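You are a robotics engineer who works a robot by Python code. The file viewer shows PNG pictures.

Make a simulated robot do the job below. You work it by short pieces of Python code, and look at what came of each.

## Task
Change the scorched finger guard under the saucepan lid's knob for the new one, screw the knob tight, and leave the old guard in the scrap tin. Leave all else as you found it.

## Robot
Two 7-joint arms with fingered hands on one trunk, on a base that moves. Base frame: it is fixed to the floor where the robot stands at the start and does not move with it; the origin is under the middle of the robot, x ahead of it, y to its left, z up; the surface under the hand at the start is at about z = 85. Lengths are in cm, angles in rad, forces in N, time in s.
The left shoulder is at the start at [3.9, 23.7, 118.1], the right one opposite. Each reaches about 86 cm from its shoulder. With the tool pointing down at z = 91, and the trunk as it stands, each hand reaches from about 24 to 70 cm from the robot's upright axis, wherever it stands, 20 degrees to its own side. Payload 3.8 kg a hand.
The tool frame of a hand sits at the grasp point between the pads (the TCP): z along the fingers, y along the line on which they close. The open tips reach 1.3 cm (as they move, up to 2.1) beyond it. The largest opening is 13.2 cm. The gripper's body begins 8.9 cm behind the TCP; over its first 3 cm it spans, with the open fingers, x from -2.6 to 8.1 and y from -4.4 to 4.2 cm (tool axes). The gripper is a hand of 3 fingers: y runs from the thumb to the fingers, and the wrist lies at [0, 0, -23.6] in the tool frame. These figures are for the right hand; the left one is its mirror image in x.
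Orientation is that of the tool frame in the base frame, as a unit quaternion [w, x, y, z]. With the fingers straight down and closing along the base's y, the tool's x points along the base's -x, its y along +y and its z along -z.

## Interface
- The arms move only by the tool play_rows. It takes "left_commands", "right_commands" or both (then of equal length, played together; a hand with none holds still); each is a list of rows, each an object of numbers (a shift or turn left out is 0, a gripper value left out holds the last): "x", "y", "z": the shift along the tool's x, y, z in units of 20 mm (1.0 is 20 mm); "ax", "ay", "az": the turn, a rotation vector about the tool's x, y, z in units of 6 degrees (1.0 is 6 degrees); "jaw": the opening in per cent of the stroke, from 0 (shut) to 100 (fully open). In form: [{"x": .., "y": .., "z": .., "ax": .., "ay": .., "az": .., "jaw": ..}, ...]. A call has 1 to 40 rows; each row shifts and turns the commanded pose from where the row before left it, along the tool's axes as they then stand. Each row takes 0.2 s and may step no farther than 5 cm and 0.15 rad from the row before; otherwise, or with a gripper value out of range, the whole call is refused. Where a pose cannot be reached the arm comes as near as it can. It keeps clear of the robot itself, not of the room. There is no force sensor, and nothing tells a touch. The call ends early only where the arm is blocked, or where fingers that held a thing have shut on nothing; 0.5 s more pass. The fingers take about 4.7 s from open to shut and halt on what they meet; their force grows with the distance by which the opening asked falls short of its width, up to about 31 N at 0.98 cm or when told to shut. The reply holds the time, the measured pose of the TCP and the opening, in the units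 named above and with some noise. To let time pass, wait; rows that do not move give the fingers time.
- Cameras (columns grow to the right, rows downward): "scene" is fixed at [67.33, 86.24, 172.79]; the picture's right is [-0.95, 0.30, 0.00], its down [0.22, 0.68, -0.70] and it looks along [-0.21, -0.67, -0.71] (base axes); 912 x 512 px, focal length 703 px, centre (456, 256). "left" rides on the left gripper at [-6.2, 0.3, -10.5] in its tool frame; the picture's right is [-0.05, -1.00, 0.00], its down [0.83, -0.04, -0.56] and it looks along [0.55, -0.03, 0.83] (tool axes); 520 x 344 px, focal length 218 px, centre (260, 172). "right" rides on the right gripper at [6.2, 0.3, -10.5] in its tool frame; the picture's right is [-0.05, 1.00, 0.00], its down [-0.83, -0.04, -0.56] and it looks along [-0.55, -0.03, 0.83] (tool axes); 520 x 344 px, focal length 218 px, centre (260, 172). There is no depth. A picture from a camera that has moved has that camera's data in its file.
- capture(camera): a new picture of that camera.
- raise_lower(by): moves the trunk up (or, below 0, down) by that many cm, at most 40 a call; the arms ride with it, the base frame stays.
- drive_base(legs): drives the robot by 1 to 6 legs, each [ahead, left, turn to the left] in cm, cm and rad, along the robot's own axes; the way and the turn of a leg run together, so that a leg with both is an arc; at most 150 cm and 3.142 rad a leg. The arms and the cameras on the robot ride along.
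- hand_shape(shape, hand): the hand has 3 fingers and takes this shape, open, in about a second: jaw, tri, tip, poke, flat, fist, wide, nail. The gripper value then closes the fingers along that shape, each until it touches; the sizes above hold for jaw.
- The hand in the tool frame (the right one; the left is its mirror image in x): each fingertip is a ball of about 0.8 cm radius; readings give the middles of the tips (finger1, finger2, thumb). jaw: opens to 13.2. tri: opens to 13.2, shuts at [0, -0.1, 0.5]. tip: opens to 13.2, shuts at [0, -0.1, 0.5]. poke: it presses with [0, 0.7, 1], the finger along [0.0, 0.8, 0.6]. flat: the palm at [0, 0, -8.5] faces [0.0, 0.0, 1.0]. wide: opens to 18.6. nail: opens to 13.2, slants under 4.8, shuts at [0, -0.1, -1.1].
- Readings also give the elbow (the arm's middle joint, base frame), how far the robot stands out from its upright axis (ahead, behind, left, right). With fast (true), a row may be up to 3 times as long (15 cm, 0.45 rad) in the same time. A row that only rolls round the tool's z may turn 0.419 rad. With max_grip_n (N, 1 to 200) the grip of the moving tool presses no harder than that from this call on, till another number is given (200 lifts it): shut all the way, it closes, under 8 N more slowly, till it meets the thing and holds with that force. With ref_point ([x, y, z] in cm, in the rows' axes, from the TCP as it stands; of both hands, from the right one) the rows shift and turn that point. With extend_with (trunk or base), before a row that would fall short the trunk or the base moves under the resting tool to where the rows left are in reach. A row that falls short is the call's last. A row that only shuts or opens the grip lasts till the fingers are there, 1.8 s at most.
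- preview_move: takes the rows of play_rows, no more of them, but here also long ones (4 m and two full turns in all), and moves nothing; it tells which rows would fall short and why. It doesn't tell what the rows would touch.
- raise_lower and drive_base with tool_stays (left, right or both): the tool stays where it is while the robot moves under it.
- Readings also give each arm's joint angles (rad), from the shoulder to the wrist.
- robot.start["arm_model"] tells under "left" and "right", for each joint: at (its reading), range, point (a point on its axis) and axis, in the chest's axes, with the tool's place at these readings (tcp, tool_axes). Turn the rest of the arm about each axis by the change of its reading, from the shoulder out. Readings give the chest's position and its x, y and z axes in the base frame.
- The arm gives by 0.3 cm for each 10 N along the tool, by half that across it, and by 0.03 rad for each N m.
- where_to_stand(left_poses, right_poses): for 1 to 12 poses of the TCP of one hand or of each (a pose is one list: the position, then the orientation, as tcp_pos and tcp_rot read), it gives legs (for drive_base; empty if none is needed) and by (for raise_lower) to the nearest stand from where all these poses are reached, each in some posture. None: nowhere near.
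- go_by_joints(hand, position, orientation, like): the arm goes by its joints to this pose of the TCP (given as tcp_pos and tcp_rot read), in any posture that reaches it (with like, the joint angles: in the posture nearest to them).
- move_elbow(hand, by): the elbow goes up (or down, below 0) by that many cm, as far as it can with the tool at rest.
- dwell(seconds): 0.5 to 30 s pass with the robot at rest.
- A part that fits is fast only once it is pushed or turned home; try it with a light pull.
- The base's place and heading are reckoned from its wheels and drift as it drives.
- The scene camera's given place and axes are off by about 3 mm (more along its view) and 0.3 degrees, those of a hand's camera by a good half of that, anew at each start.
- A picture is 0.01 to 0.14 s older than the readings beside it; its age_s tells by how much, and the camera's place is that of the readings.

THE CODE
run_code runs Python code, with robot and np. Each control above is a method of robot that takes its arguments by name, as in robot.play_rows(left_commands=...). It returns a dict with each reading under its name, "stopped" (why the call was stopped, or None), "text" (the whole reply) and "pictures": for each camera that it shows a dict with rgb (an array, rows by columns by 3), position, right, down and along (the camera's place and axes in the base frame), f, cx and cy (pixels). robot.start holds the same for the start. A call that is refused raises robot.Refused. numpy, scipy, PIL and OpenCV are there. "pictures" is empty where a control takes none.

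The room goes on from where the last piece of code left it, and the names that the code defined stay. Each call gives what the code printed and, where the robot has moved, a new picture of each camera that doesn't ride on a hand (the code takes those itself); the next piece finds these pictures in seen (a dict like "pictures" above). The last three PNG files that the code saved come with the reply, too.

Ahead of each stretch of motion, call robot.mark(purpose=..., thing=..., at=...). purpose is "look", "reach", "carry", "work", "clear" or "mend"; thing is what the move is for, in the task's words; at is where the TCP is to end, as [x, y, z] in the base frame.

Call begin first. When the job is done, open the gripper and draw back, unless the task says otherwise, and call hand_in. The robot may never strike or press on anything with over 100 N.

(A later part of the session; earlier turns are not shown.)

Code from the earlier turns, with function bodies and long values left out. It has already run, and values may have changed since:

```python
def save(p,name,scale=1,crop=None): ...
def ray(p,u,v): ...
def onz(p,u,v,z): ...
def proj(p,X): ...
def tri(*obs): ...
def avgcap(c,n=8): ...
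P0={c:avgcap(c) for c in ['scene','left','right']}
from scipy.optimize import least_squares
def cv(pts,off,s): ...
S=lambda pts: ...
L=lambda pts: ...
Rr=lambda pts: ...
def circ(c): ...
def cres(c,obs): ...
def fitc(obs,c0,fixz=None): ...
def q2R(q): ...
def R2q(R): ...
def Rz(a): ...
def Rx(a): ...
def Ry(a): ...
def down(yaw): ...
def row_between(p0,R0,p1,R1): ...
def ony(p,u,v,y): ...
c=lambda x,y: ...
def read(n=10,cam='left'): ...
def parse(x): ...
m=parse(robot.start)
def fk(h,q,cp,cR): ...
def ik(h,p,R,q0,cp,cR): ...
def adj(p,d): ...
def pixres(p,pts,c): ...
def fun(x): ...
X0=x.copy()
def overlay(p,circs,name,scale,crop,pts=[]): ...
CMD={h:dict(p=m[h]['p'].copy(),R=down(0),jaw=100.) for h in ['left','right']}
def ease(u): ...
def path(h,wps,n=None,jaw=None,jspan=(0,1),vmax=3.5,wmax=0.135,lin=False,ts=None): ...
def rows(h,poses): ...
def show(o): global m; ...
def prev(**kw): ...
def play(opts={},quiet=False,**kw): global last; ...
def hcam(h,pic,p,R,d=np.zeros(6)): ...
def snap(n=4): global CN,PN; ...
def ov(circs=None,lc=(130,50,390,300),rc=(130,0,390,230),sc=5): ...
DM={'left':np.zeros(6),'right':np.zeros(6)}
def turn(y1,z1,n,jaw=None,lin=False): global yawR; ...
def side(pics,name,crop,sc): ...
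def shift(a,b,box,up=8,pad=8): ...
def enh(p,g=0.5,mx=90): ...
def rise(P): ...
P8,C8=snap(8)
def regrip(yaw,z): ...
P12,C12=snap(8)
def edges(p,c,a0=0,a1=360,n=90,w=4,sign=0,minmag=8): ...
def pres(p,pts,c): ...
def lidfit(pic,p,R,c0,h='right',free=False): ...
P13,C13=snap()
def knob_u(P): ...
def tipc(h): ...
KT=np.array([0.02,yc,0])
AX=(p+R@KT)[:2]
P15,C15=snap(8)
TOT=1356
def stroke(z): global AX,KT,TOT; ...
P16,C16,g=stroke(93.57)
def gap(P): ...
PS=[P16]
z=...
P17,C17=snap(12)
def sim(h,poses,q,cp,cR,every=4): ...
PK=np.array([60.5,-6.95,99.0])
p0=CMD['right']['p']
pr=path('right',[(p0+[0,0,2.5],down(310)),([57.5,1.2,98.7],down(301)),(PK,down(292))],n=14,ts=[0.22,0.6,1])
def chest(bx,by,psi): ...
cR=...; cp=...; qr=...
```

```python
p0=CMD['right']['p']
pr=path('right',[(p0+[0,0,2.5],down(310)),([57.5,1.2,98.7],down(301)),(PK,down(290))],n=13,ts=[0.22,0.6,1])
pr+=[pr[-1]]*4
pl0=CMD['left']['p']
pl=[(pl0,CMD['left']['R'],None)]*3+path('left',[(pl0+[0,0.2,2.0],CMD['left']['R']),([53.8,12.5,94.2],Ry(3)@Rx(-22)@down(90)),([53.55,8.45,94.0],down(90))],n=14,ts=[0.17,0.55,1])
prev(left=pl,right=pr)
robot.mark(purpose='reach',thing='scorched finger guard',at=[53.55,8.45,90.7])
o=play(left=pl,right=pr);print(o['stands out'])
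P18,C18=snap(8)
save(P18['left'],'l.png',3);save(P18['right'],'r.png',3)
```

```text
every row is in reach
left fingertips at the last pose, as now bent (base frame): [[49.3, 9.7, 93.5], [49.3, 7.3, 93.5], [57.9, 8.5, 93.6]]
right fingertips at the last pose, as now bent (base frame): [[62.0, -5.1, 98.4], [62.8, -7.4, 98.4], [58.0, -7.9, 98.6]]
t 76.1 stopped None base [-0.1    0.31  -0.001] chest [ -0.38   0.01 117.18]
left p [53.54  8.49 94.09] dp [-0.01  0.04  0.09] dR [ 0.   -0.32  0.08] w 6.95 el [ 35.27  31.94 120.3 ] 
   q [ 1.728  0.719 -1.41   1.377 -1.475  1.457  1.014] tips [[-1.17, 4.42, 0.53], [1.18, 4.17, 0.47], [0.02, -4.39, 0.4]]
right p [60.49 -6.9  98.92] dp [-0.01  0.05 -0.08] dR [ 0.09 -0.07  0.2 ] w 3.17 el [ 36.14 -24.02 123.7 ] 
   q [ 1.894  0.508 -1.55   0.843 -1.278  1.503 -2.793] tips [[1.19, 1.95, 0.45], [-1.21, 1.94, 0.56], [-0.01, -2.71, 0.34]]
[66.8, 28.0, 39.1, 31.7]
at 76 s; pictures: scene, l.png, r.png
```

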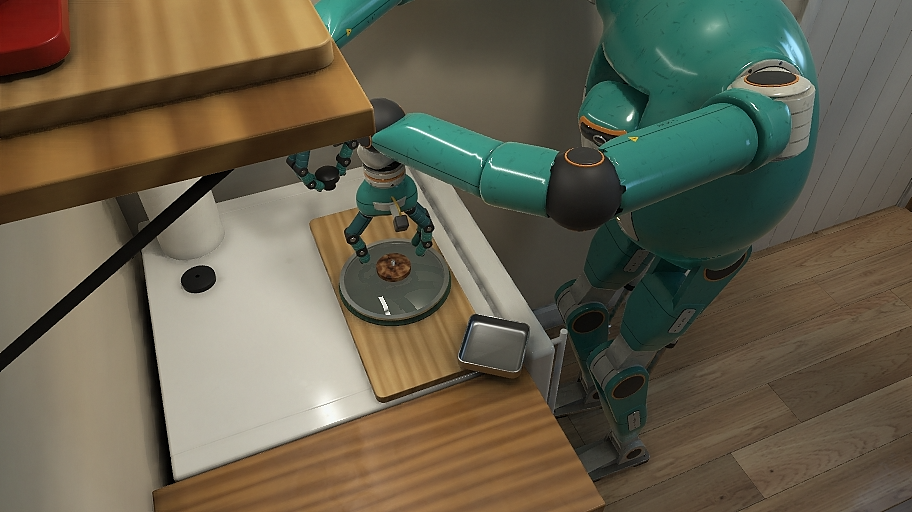

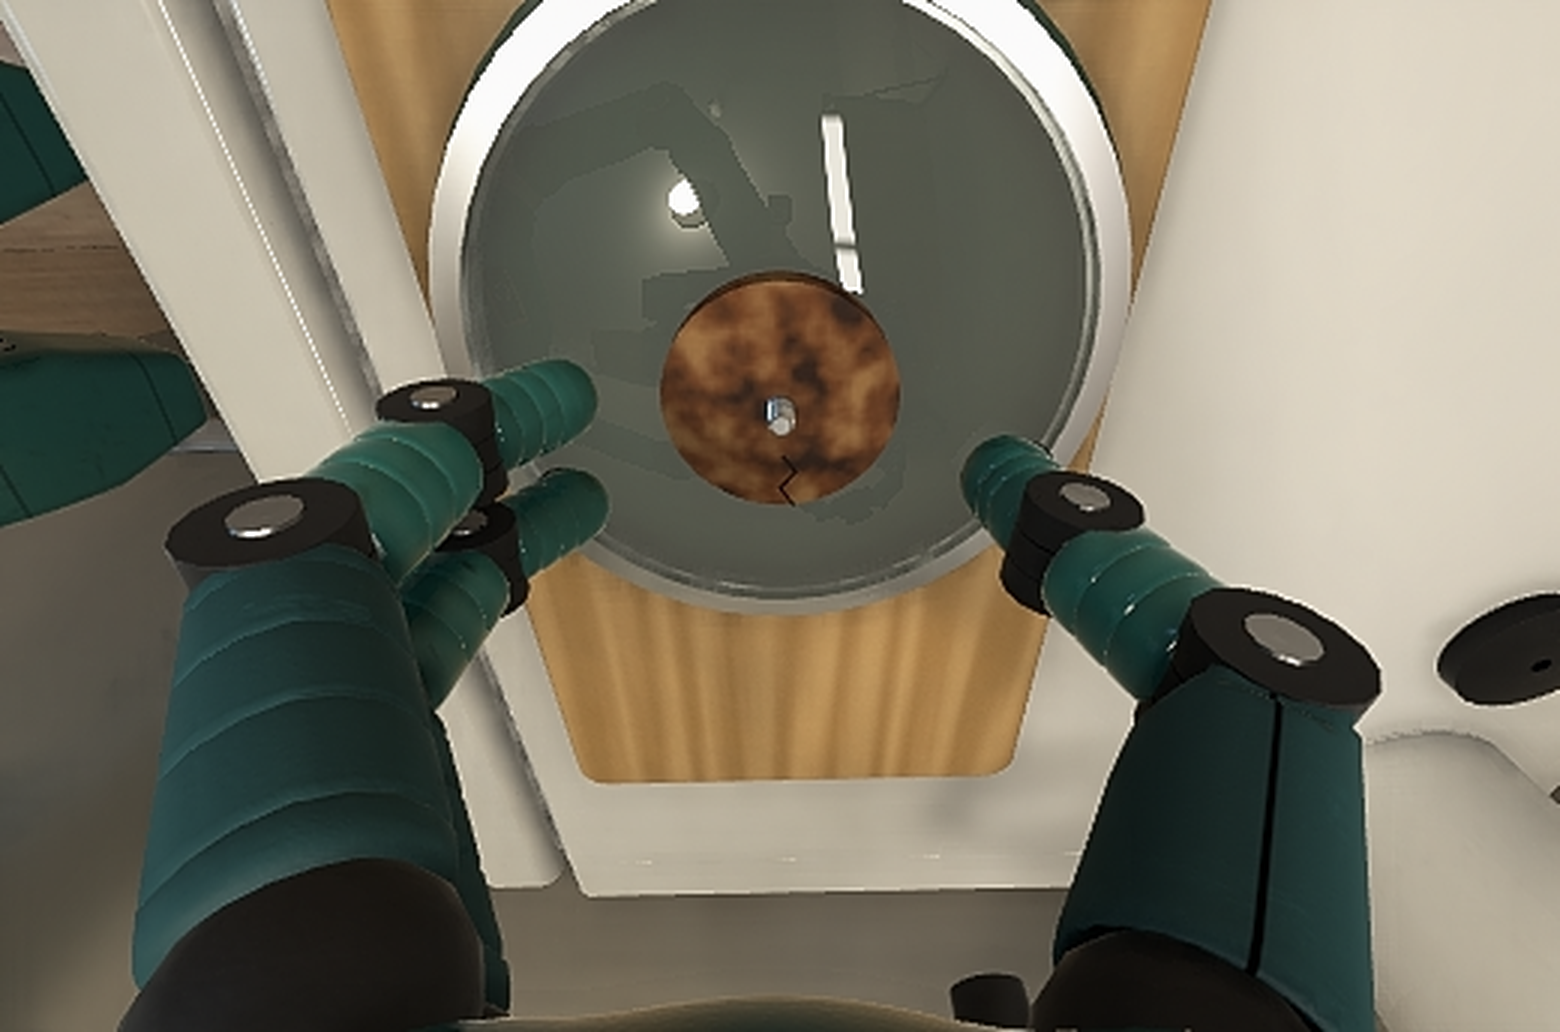

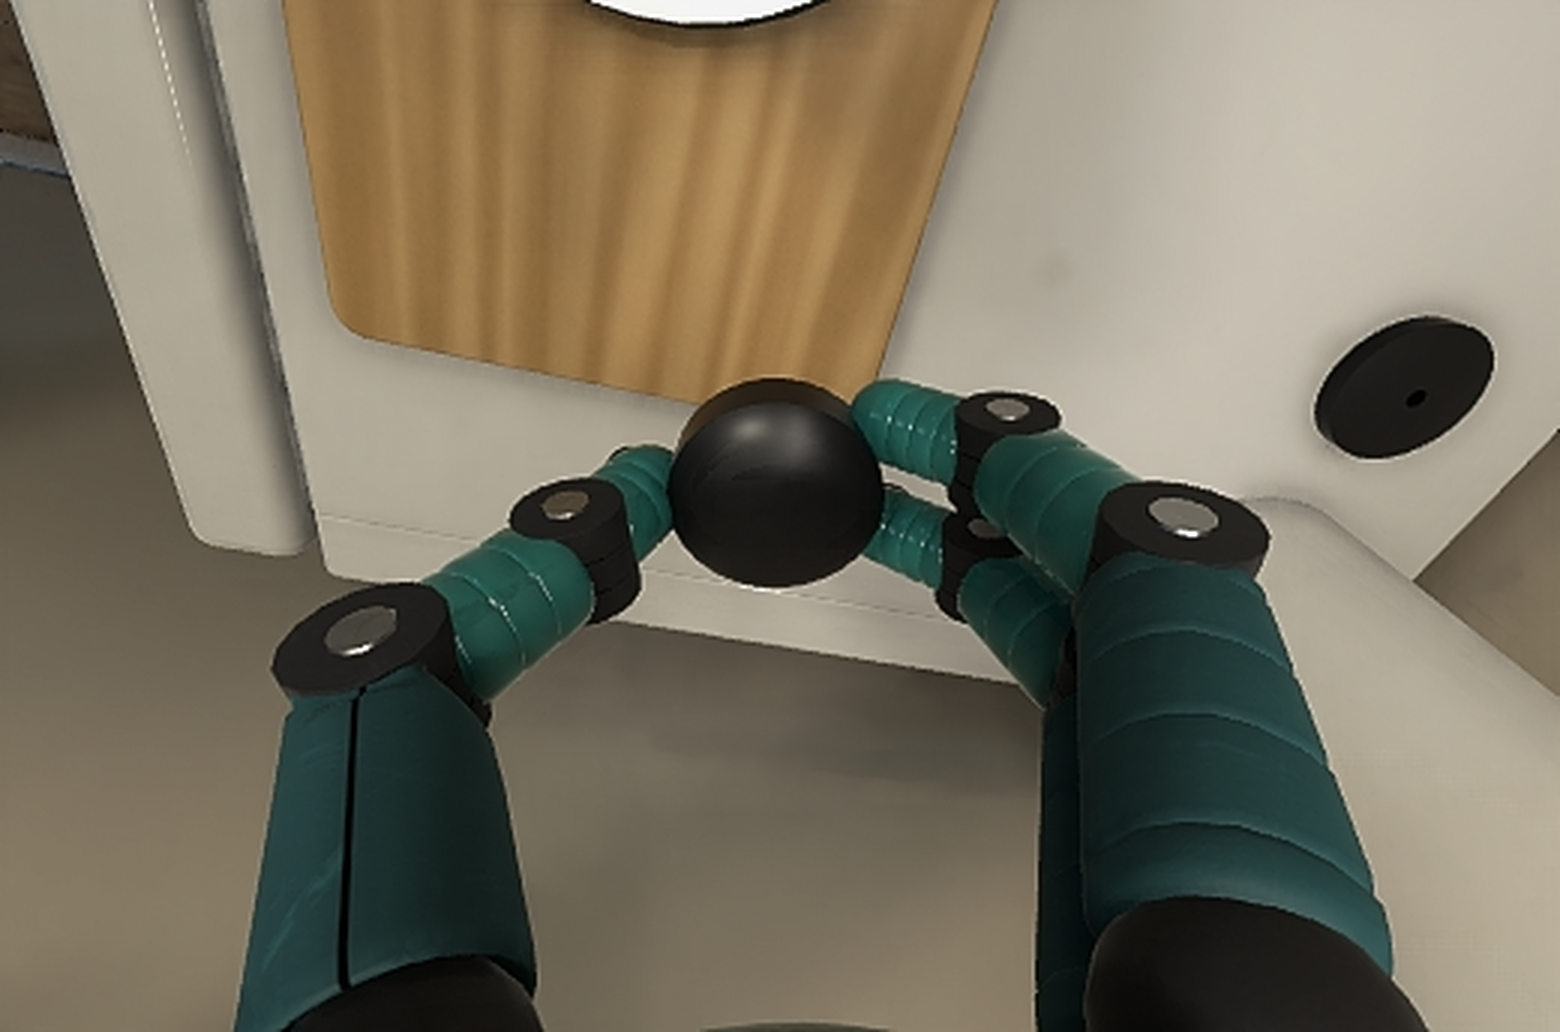

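```python
def guardfit(q,c0,zfix=None,R=2.77,sign=0,arcs=((70,290),),ws=(6,3,2),freeR=False):
    cam=q['position'];az=np.degrees(np.arctan2(cam[1]-c0[1],cam[0]-c0[0]));c=np.array(c0,float)
    for w in ws:
        e1=np.vstack([edges(q,[*c,R],az+a,az+b,int((b-a)/3),w,sign,8).reshape(-1,2) for a,b in arcs]);e2=edges(q,[c[0],c[1],c[2]-0.78,R],az-45,az+45,30,w,1,8)
        if zfix is None:
            r=least_squares(lambda x:np.r_[pres(q,e1,[*x,R]),pres(q,e2,[x[0],x[1],x[2]-0.78,R])],c,loss='cauchy',f_scale=0.4);c=r.x
        else:
            r=least_squares(lambda x:np.r_[pres(q,e1,[x[0],x[1],zfix,x[2]]),pres(q,e2,[x[0],x[1],zfix-0.78,x[2]])],[c[0],c[1],R],loss='cauchy',f_scale=0.4);c=np.r_[r.x[:2],zfix];R=r.x[2]
    print('guard',c,'R',round(R,3),'res',np.median(np.abs(r.fun)).round(2),len(e1),len(e2));return c,(e1,e2)
def rimfit(q,c0,ws=(6,3,2)):
    cam=q['position'];az=np.degrees(np.arctan2(cam[1]-c0[1],cam[0]-c0[0]));c=np.array([c0[0],c0[1],87.93])
    for w in ws:
        e=edges(q,[*c,8.99],az+50,az+310,160,w,0,12)
        r=least_squares(lambda x:pres(q,e,[*x,8.99]),c,loss='cauchy',f_scale=0.4);c=r.x
    print('rim',c,np.median(np.abs(r.fun)).round(2));return c
HC=lambda h,P,C:hcam(h,P[h],C[h]['p'],C[h]['R'],DM[h])
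ql=HC('left',P18,C18)
cr=rimfit(ql,[53.55,8.45]);cg,eg=guardfit(ql,[53.55,8.45,90.45]);cg2,_=guardfit(ql,[53.55,8.45,90.45],zfix=cr[2]+2.52)
overlay(ql,[[*cr,8.99],[*cg,2.77],[cr[0],cr[1],91.4,0.25]],'l.png',8,(200,75,320,185))
qr_=HC('right',P18,C18);qs=adj(P0['scene'],X0[2:8]);qr0=adj(P0['right'],X0[14:20])
print('hole',tri((qr_,1416/3,398/3),(ql,1542/3,665/3),(qs,165+388/12,250+314/12),(qr0,260+457/16,225+428/16)))
for q in (qr_,HC('right',P13,C13),qs): cn,_=guardfit(q,[84.2,-3,86.2],sign=1,ws=(8,4,2))
cn,_=guardfit(qr_,[84.2,-3,86.2],sign=1,ws=(8,4,2))
q=dict(qr_);q['rgb']=enh(q,0.7,200)['rgb'];overlay(q,[[*cn,2.77],[cn[0],cn[1],cn[2]-.78,2.77]],'r.png',10,(420,90,520,200))
qs2=adj(P18['scene'],X0[2:8])
print('roll',[onz(qr_,u/3,v/3,85.3).round(1) for u,v in [(1245,503),(1280,498),(1315,508)]],[onz(qs,u,v,85.3).round(1) for u,v in [(190,259),(224,235),(165,252),(210,252)]])
print('fridge corner',tri((qr_,328/3,575/3),(ql,583/3,897/3),(qr0,214/2,70/2)),'board',tri((qr_,345/3,330/3),(ql,588/3,778/3)))
save(P18['scene'],'s.png',8,(440,300,580,400))
```

```text
rim [53.598  8.374 87.79 ] 0.15
guard [53.588  8.436 90.488] R 2.77 res 0.1 73 28
guard [53.593  8.358 90.31 ] R 2.806 res 0.11 73 28
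hole (array([84.748, -3.242, 86.238]), [0.23194224312062064, 0.12543778219134977, 0.05566140165781992, 0.11105445560398461])
guard [84.417 -3.427 86.37 ] R 2.77 res 0.1 73 30
guard [84.204 -2.839 85.909] R 2.77 res 0.11 73 30
guard [84.464 -2.192 86.892] R 2.77 res 0.1 73 30
guard [84.417 -3.427 86.37 ] R 2.77 res 0.1 73 30
roll [array([82.8, -9.7, 85.3]), array([84.1, -9.1, 85.3]), array([85.9, -9. , 85.3])] [array([85.9, -8.8, 85.3]), array([ 79.7, -13.1,  85.3]), array([ 89.9, -11.9,  85.3]), array([82.4, -9.5, 85.3])]
fridge corner (array([ 43.707, -25.847,  85.025]), [0.132164816503649, 0.12123860434610685, 0.1702454302052421]) board (array([ 45.803, -12.617,  86.127]), [0.025657270200046826, 0.025657270200057758])
at 76 s; pictures: l.png, r.png, s.png
```

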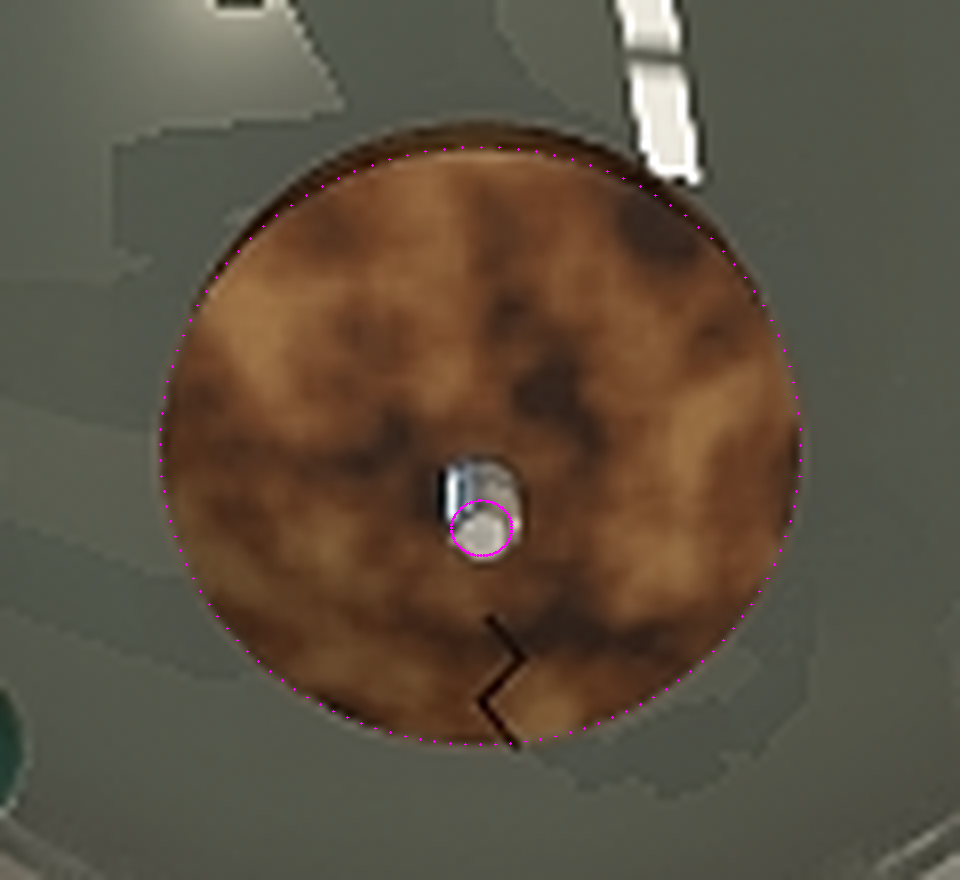

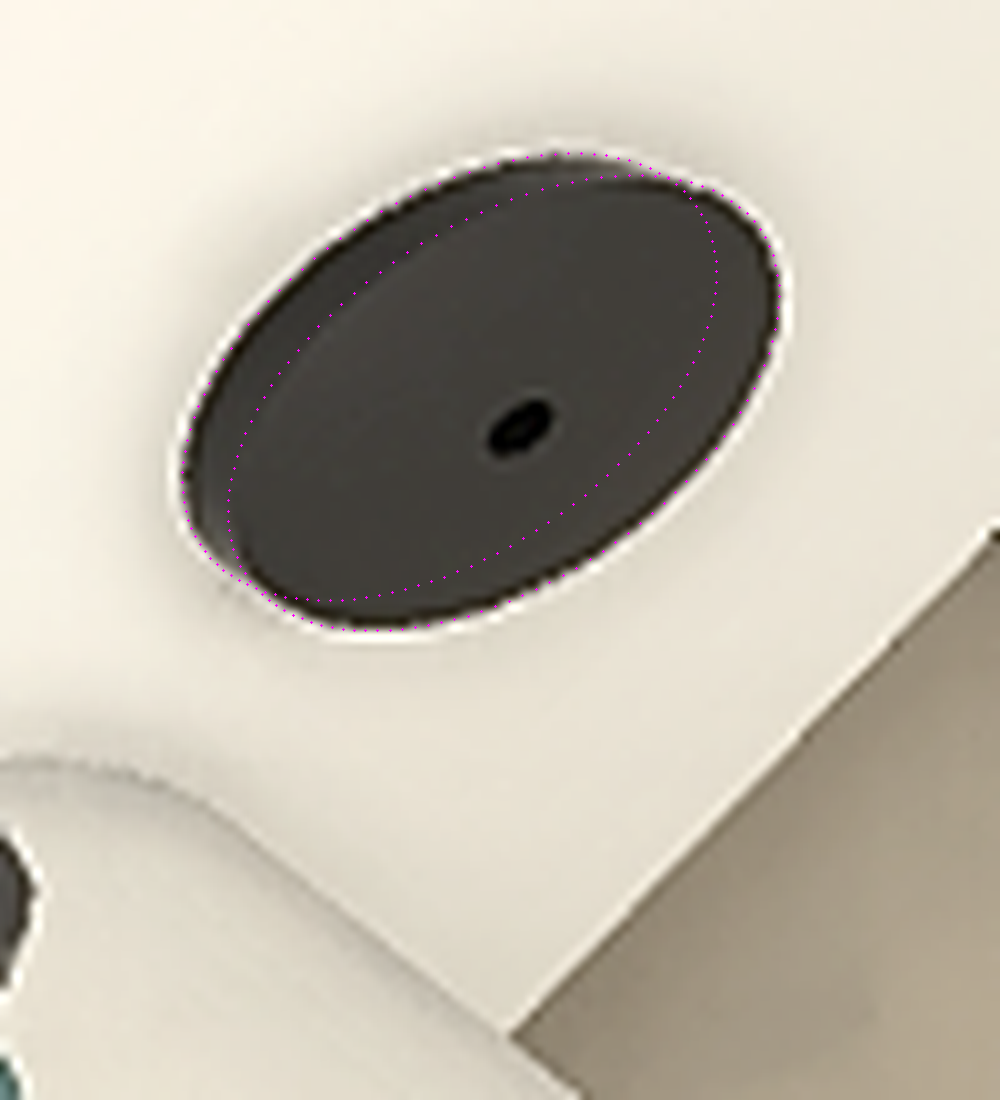

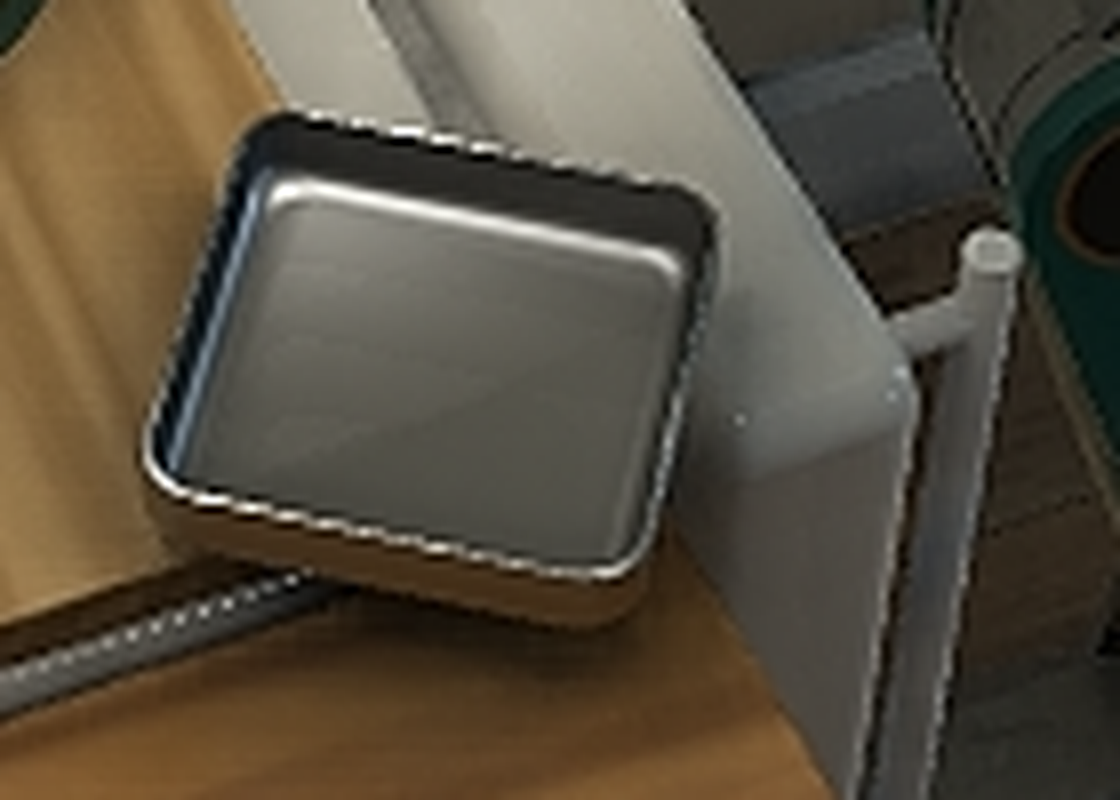

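```python
G=np.array([53.58,8.40,90.78])
pl=path('left',[(G,down(90))],n=5,jaw=48)+[(G,down(90),20)]
o=play(dict(max_grip_n=10),left=pl)
P19,C19=snap(6)
ql=HC('left',P19,C19);cr=rimfit(ql,[53.55,8.45]);cg,eg=guardfit(ql,[53.58,8.42,90.45]);print('tool',down(90).T@(cg-G))
save(P19['left'],'l.png',5,(130,60,390,240))
```

```text
t 78.6 stopped None base [-0.1    0.31  -0.001] chest [ -0.38   0.01 117.19]
left p [53.62  8.43 90.82] dp [0.04 0.03 0.04] dR [-0.08 -0.24  0.08] w 4.84 el [ 35.31  31.95 118.71] 
   q [ 1.681  0.696 -1.429  1.361 -1.51   1.41   1.011] tips [[-1.13, 3.25, 0.53], [1.2, 3.24, 0.46], [0.01, -3.27, 0.36]]
right p [60.48 -6.89 98.9 ] dp [-0.02  0.06 -0.1 ] dR [ 0.09 -0.07  0.2 ] w 3.17 el [ 36.09 -23.96 123.68] 
   q [ 1.894  0.508 -1.55   0.843 -1.278  1.501 -2.793] tips [[1.19, 1.95, 0.45], [-1.21, 1.94, 0.56], [-0.01, -2.71, 0.34]]
rim [53.586  8.393 87.773] 0.1
guard [53.518  8.454 90.453] R 2.77 res 0.12 58 30
tool [-0.054  0.062  0.327]
at 79 s; pictures: scene, l.png
```

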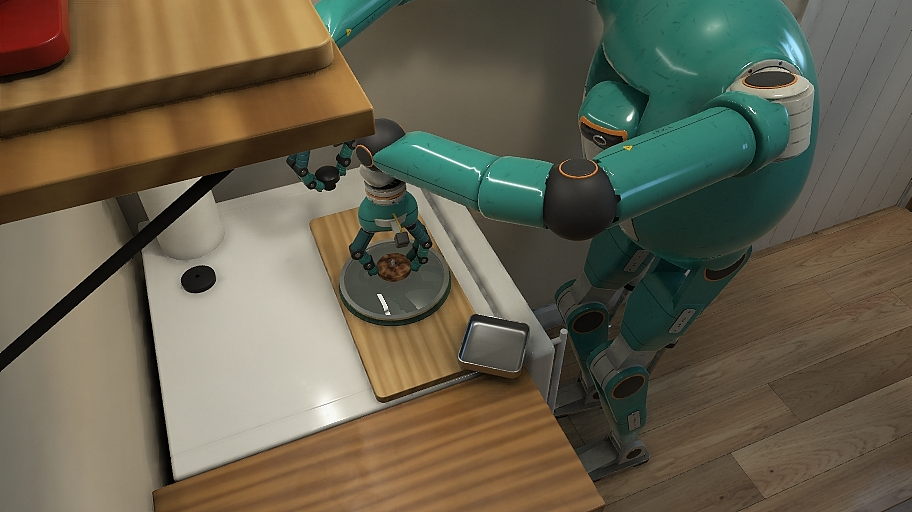

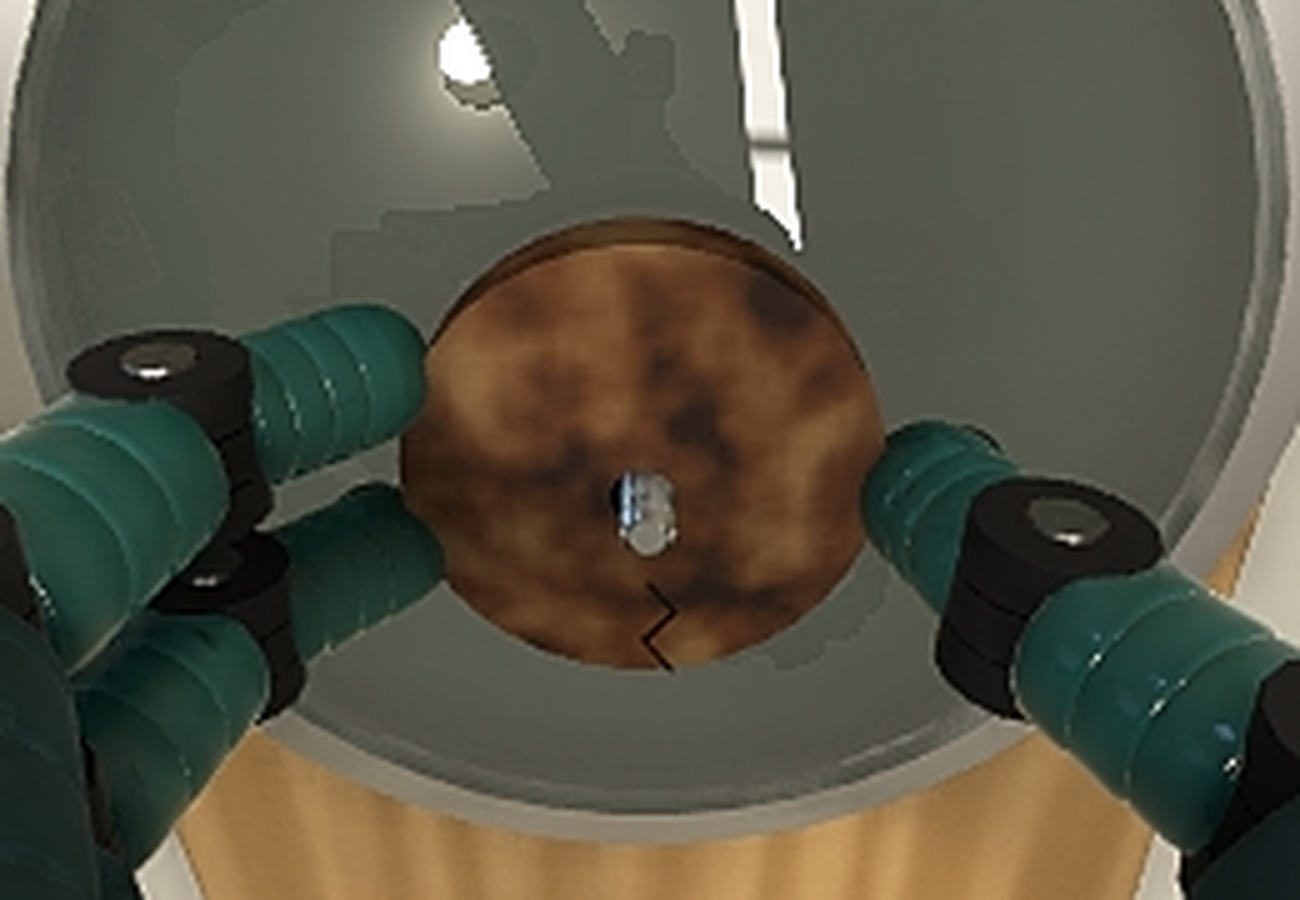

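```python
robot.mark(purpose='carry',thing='scorched finger guard',at=[42.8,26.4,87.9])
pl=path('left',[(G+[0.04,0,0.5],down(90)),(G+[0.04,0,2.8],down(90))],n=6)
o=play(left=pl)
P20,C20=snap(6)
ql=HC('left',P20,C20);cr=rimfit(ql,[53.55,8.45]);cg,eg=guardfit(ql,CMD['left']['p']-[0.06,-0.05,0.33]);print('tool',down(90).T@(cg-CMD['left']['p']))
save(P20['left'],'l.png',5,(130,60,390,240));save(P20['scene'],'s.png',8,(330,220,470,340))
ql0=adj(P0['left'],X0[8:14])
tl=cv([(415,92),(866,420),(540,770),(114,530)],(190,80),7);ts=cv([(152,478),(272,113),(706,200),(625,572)],(440,300),8)
TC=np.array([tri((ql0,*a),(qs,*b))[0] for a,b in zip(tl,ts)]);print(TC,TC.mean(0))
fl=cv([(425,135),(795,400),(528,700),(190,490)],(190,80),7)
print('floor',tri((ql0,*fl[1]),(qs,*cv([(283,192)],(440,300),8)[0])),tri((ql0,*fl[2]),(qs,*cv([(668,266)],(440,300),8)[0])))
```

```text
t 80.1 stopped None base [-0.1    0.31  -0.001] chest [ -0.38   0.01 117.19]
left p [53.54  8.5  93.64] dp [-0.08  0.1   0.06] dR [0.08 0.24 0.  ] w 4.82 el [ 35.25  31.62 120.25] 
   q [ 1.721  0.709 -1.408  1.36  -1.475  1.461  1.004] tips [[-1.13, 3.25, 0.53], [1.2, 3.24, 0.46], [0.01, -3.27, 0.36]]
right p [60.49 -6.9  98.91] dp [-0.01  0.05 -0.09] dR [ 0.09 -0.07  0.2 ] w 3.17 el [ 36.09 -23.96 123.68] 
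   q [ 1.894  0.508 -1.55   0.843 -1.278  1.501 -2.793] tips [[1.19, 1.95, 0.45], [-1.21, 1.94, 0.56], [-0.01, -2.71, 0.34]]
rim [53.691  8.389 87.729] 0.2
guard [53.562  8.453 93.233] R 2.77 res 0.1 59 28
tool [-0.053  0.058  0.347]
[[48.583 27.83  88.282]
 [43.959 20.649 88.637]
 [36.742 25.193 88.581]
 [41.25  32.552 88.4  ]] [42.633 26.556 88.475]
floor (array([43.913, 21.603, 87.515]), [0.06681376091613332, 0.06681376091612556]) (array([37.488, 25.472, 87.317]), [0.009808090447026668, 0.00980809044703167])
at 80 s; pictures: scene, l.png, s.png
```

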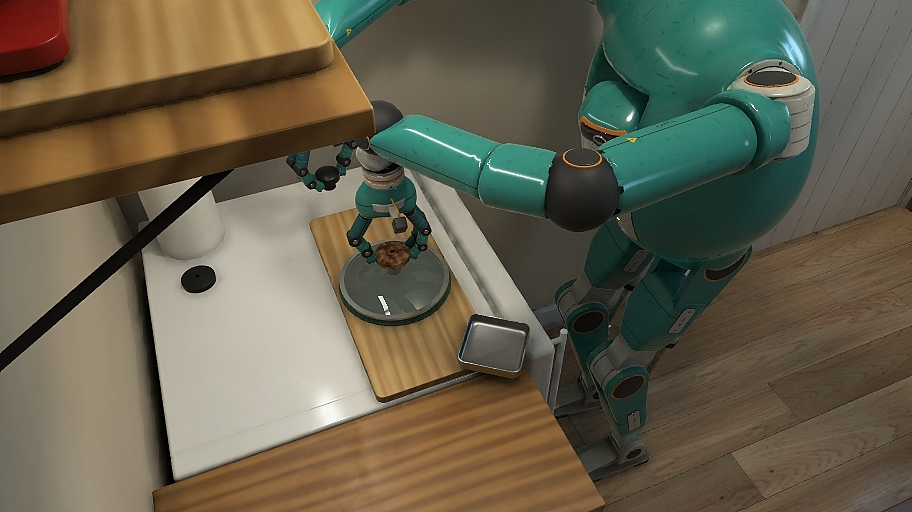

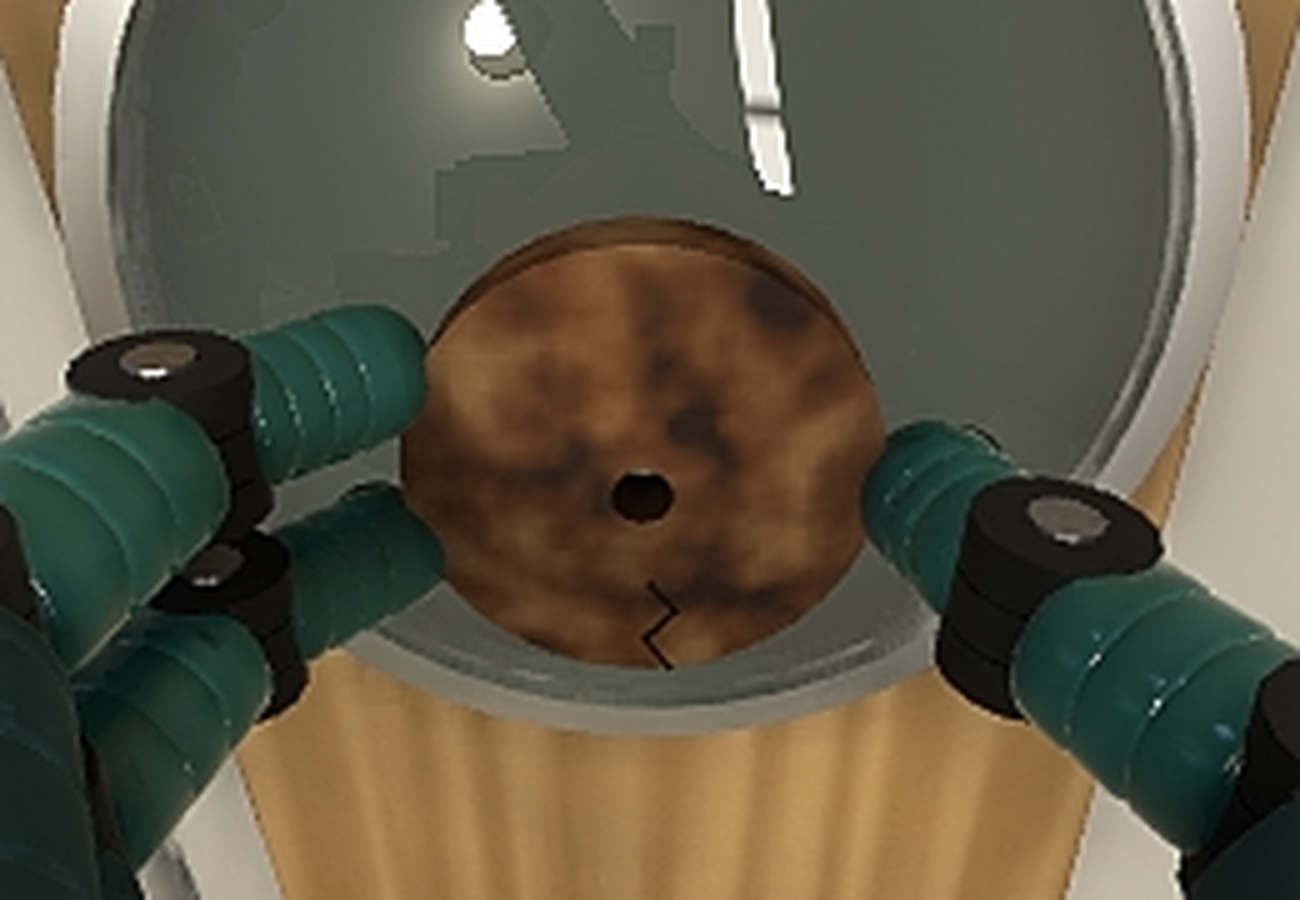

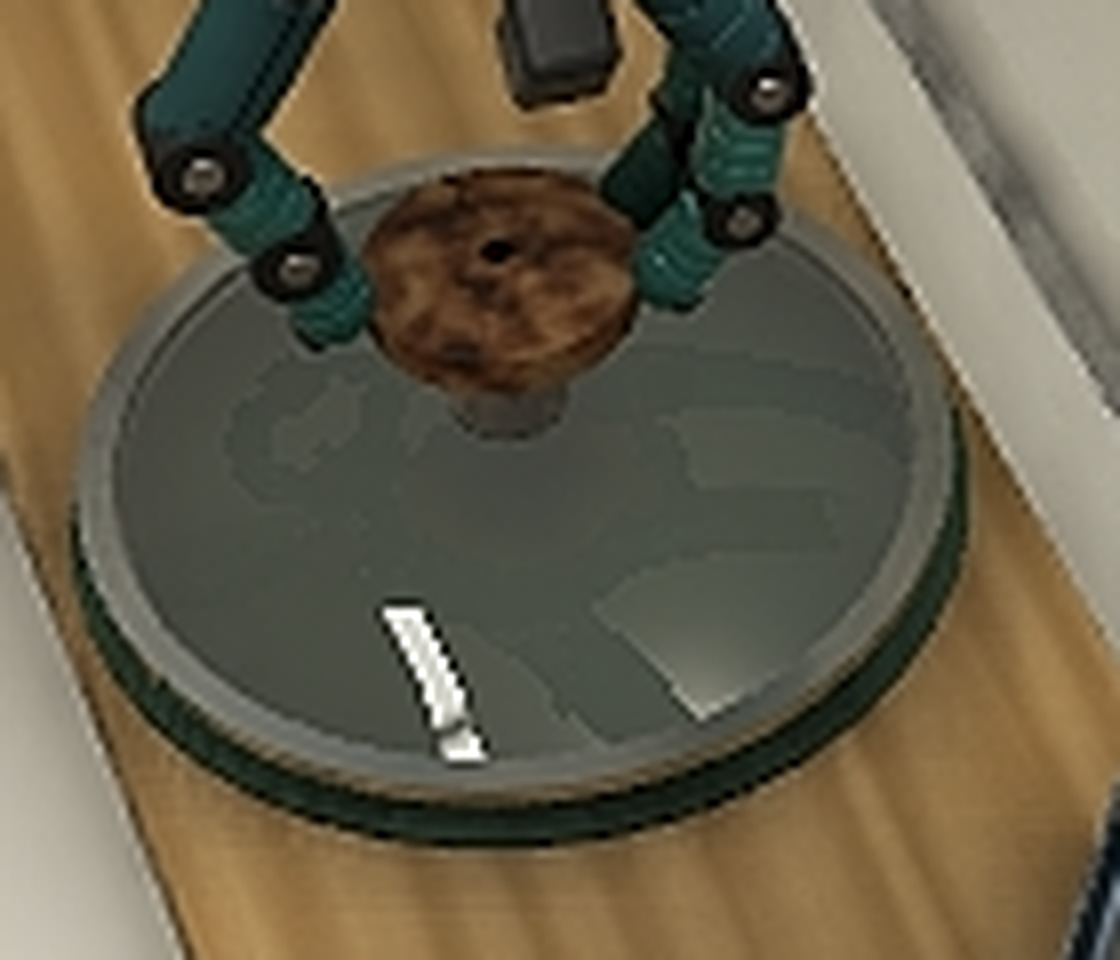

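```python
T=np.array([43.22,26.69,90.8])
pl=path('left',[([47.5,19,94.0],down(97)),(T,down(102.5))],n=11)
o=play(left=pl)
P21,C21=snap(6)
ql=HC('left',P21,C21)
overlay(ql,[],'l.png',5,(130,30,390,240),list(TC)+[np.r_[t[:2],86.6] for t in TC]);save(P21['scene'],'s.png',8,(440,290,580,400))
```

```text
t 82.7 stopped None base [-0.1    0.31  -0.001] chest [ -0.41   0.02 117.22]
left p [43.22 26.74 90.8 ] dp [0.   0.05 0.  ] dR [ 0.14  0.18 -0.07] w 4.82 el [ 24.18  48.79 121.79] 
   q [ 1.534  1.325 -1.436  1.957 -1.529  1.321  1.18 ] tips [[-1.13, 3.25, 0.53], [1.2, 3.24, 0.46], [0.01, -3.27, 0.36]]
right p [60.49 -6.89 98.9 ] dp [-0.01  0.06 -0.1 ] dR [ 0.09 -0.07  0.2 ] w 3.17 el [ 36.13 -24.11 123.74] 
   q [ 1.89   0.506 -1.55   0.84  -1.278  1.501 -2.794] tips [[1.19, 1.95, 0.45], [-1.21, 1.94, 0.56], [-0.01, -2.71, 0.34]]
at 83 s; pictures: scene, l.png, s.png
```

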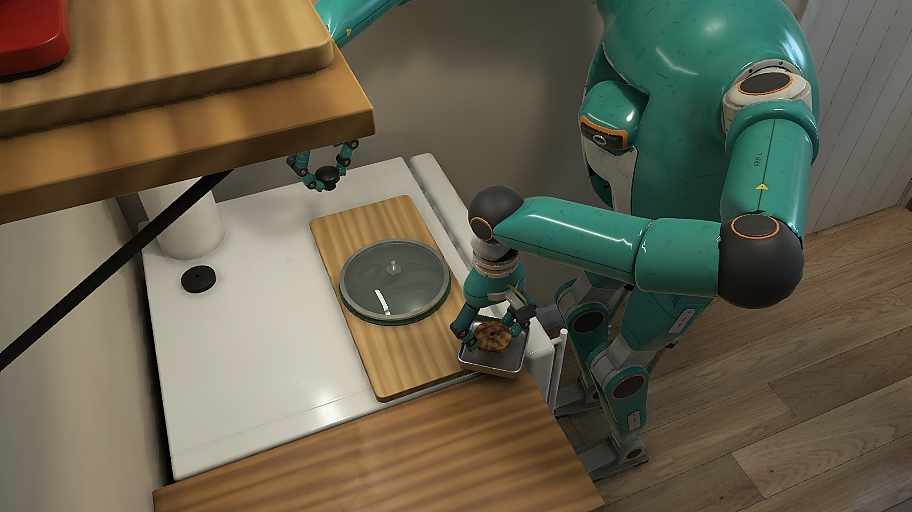

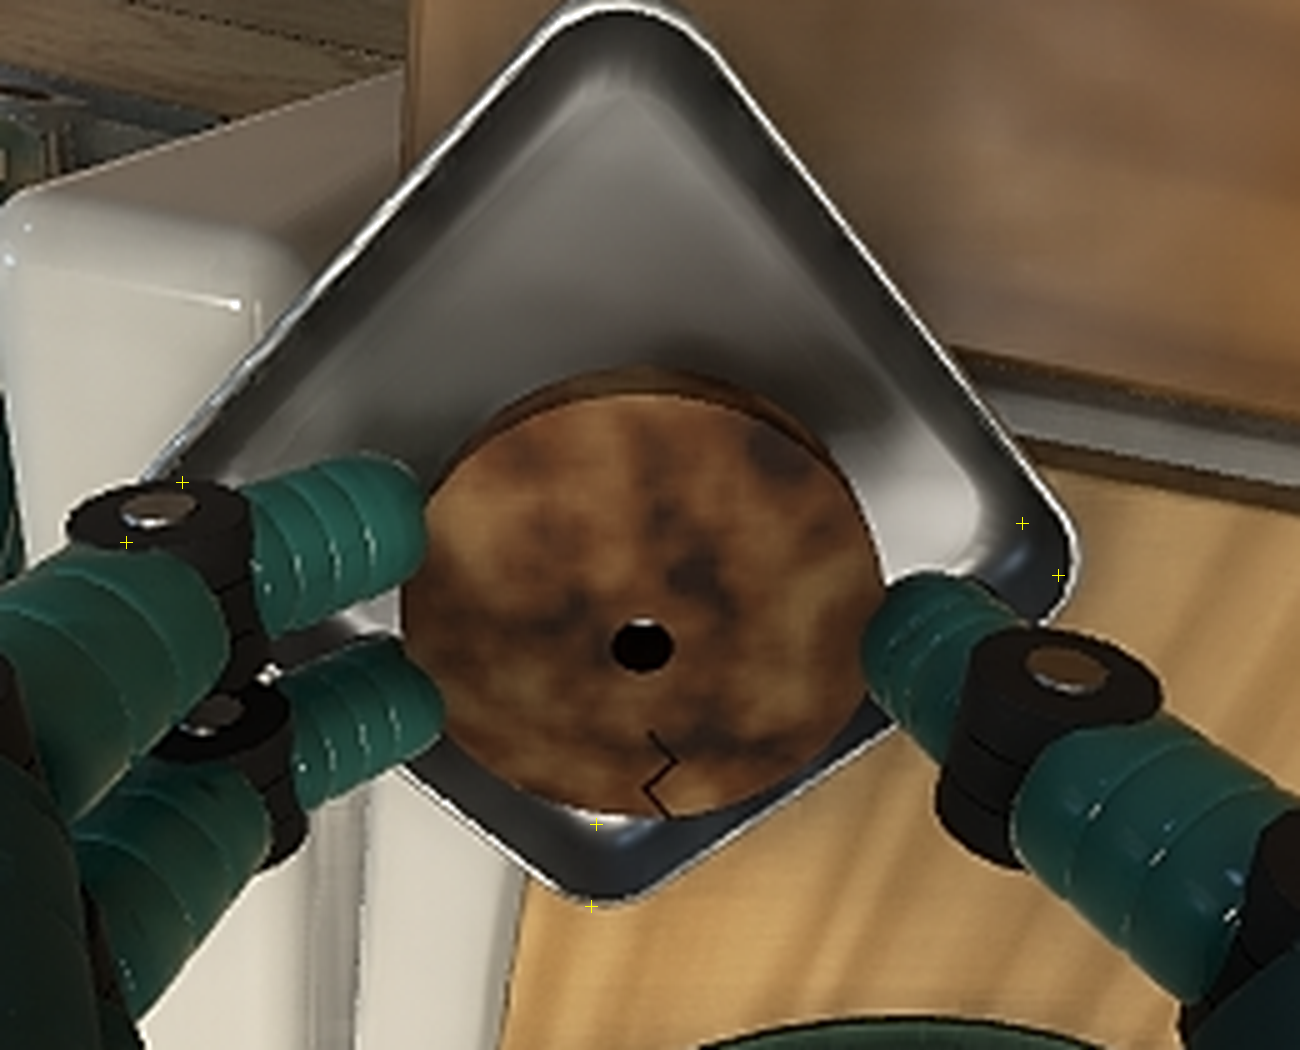

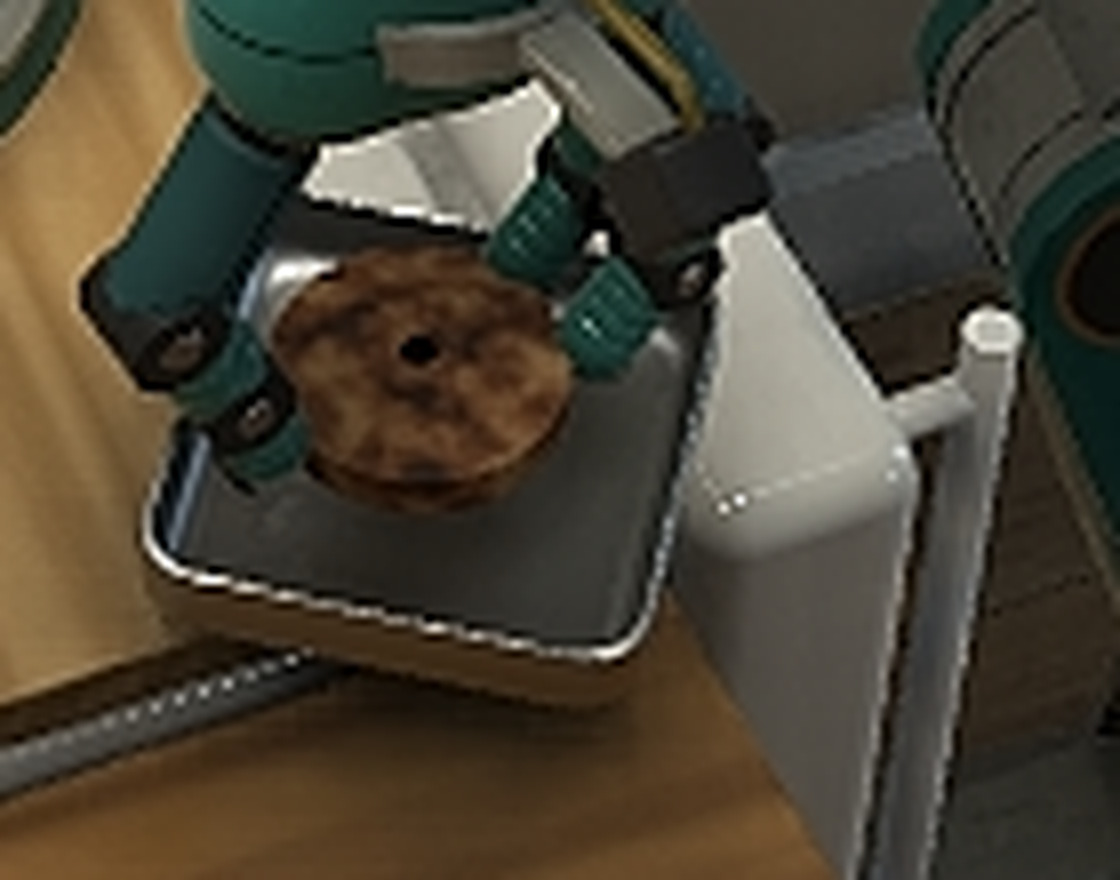

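```python
T=np.array([43.3,26.8,88.3])
pl=path('left',[(T,down(102.5))],n=5)+[(T,down(102.5),42.5)]
o=play(left=pl)
P22,C22=snap(6)
ql=HC('left',P22,C22);cg,eg=guardfit(ql,T-[0.06,-0.05,0.9],ws=(8,4,2))
overlay(ql,[[*cg,2.77]],'l.png',5,(130,30,390,240));save(P22['scene'],'s.png',8,(440,290,580,400))
```

```text
t 85.0 stopped None base [-0.1    0.31  -0.001] chest [ -0.42   0.   117.22]
left p [43.31 26.91 88.39] dp [0.01 0.11 0.09] dR [ 0.14  0.18 -0.07] w 5.63 el [ 24.48  48.41 120.7 ] 
   q [ 1.492  1.299 -1.45   1.939 -1.573  1.283  1.183] tips [[-1.24, 3.64, 0.44], [1.24, 3.66, 0.5], [-0.02, -3.63, 0.42]]
right p [60.47 -6.9  98.89] dp [-0.03  0.05 -0.11] dR [ 0.09 -0.07  0.2 ] w 3.17 el [ 35.93 -24.03 123.43] 
   q [ 1.89   0.506 -1.55   0.84  -1.278  1.501 -2.796] tips [[1.19, 1.95, 0.45], [-1.21, 1.94, 0.56], [-0.01, -2.71, 0.34]]
guard [43.265 26.885 87.857] R 2.77 res 0.11 66 30
at 85 s; pictures: scene, l.png, s.png
```

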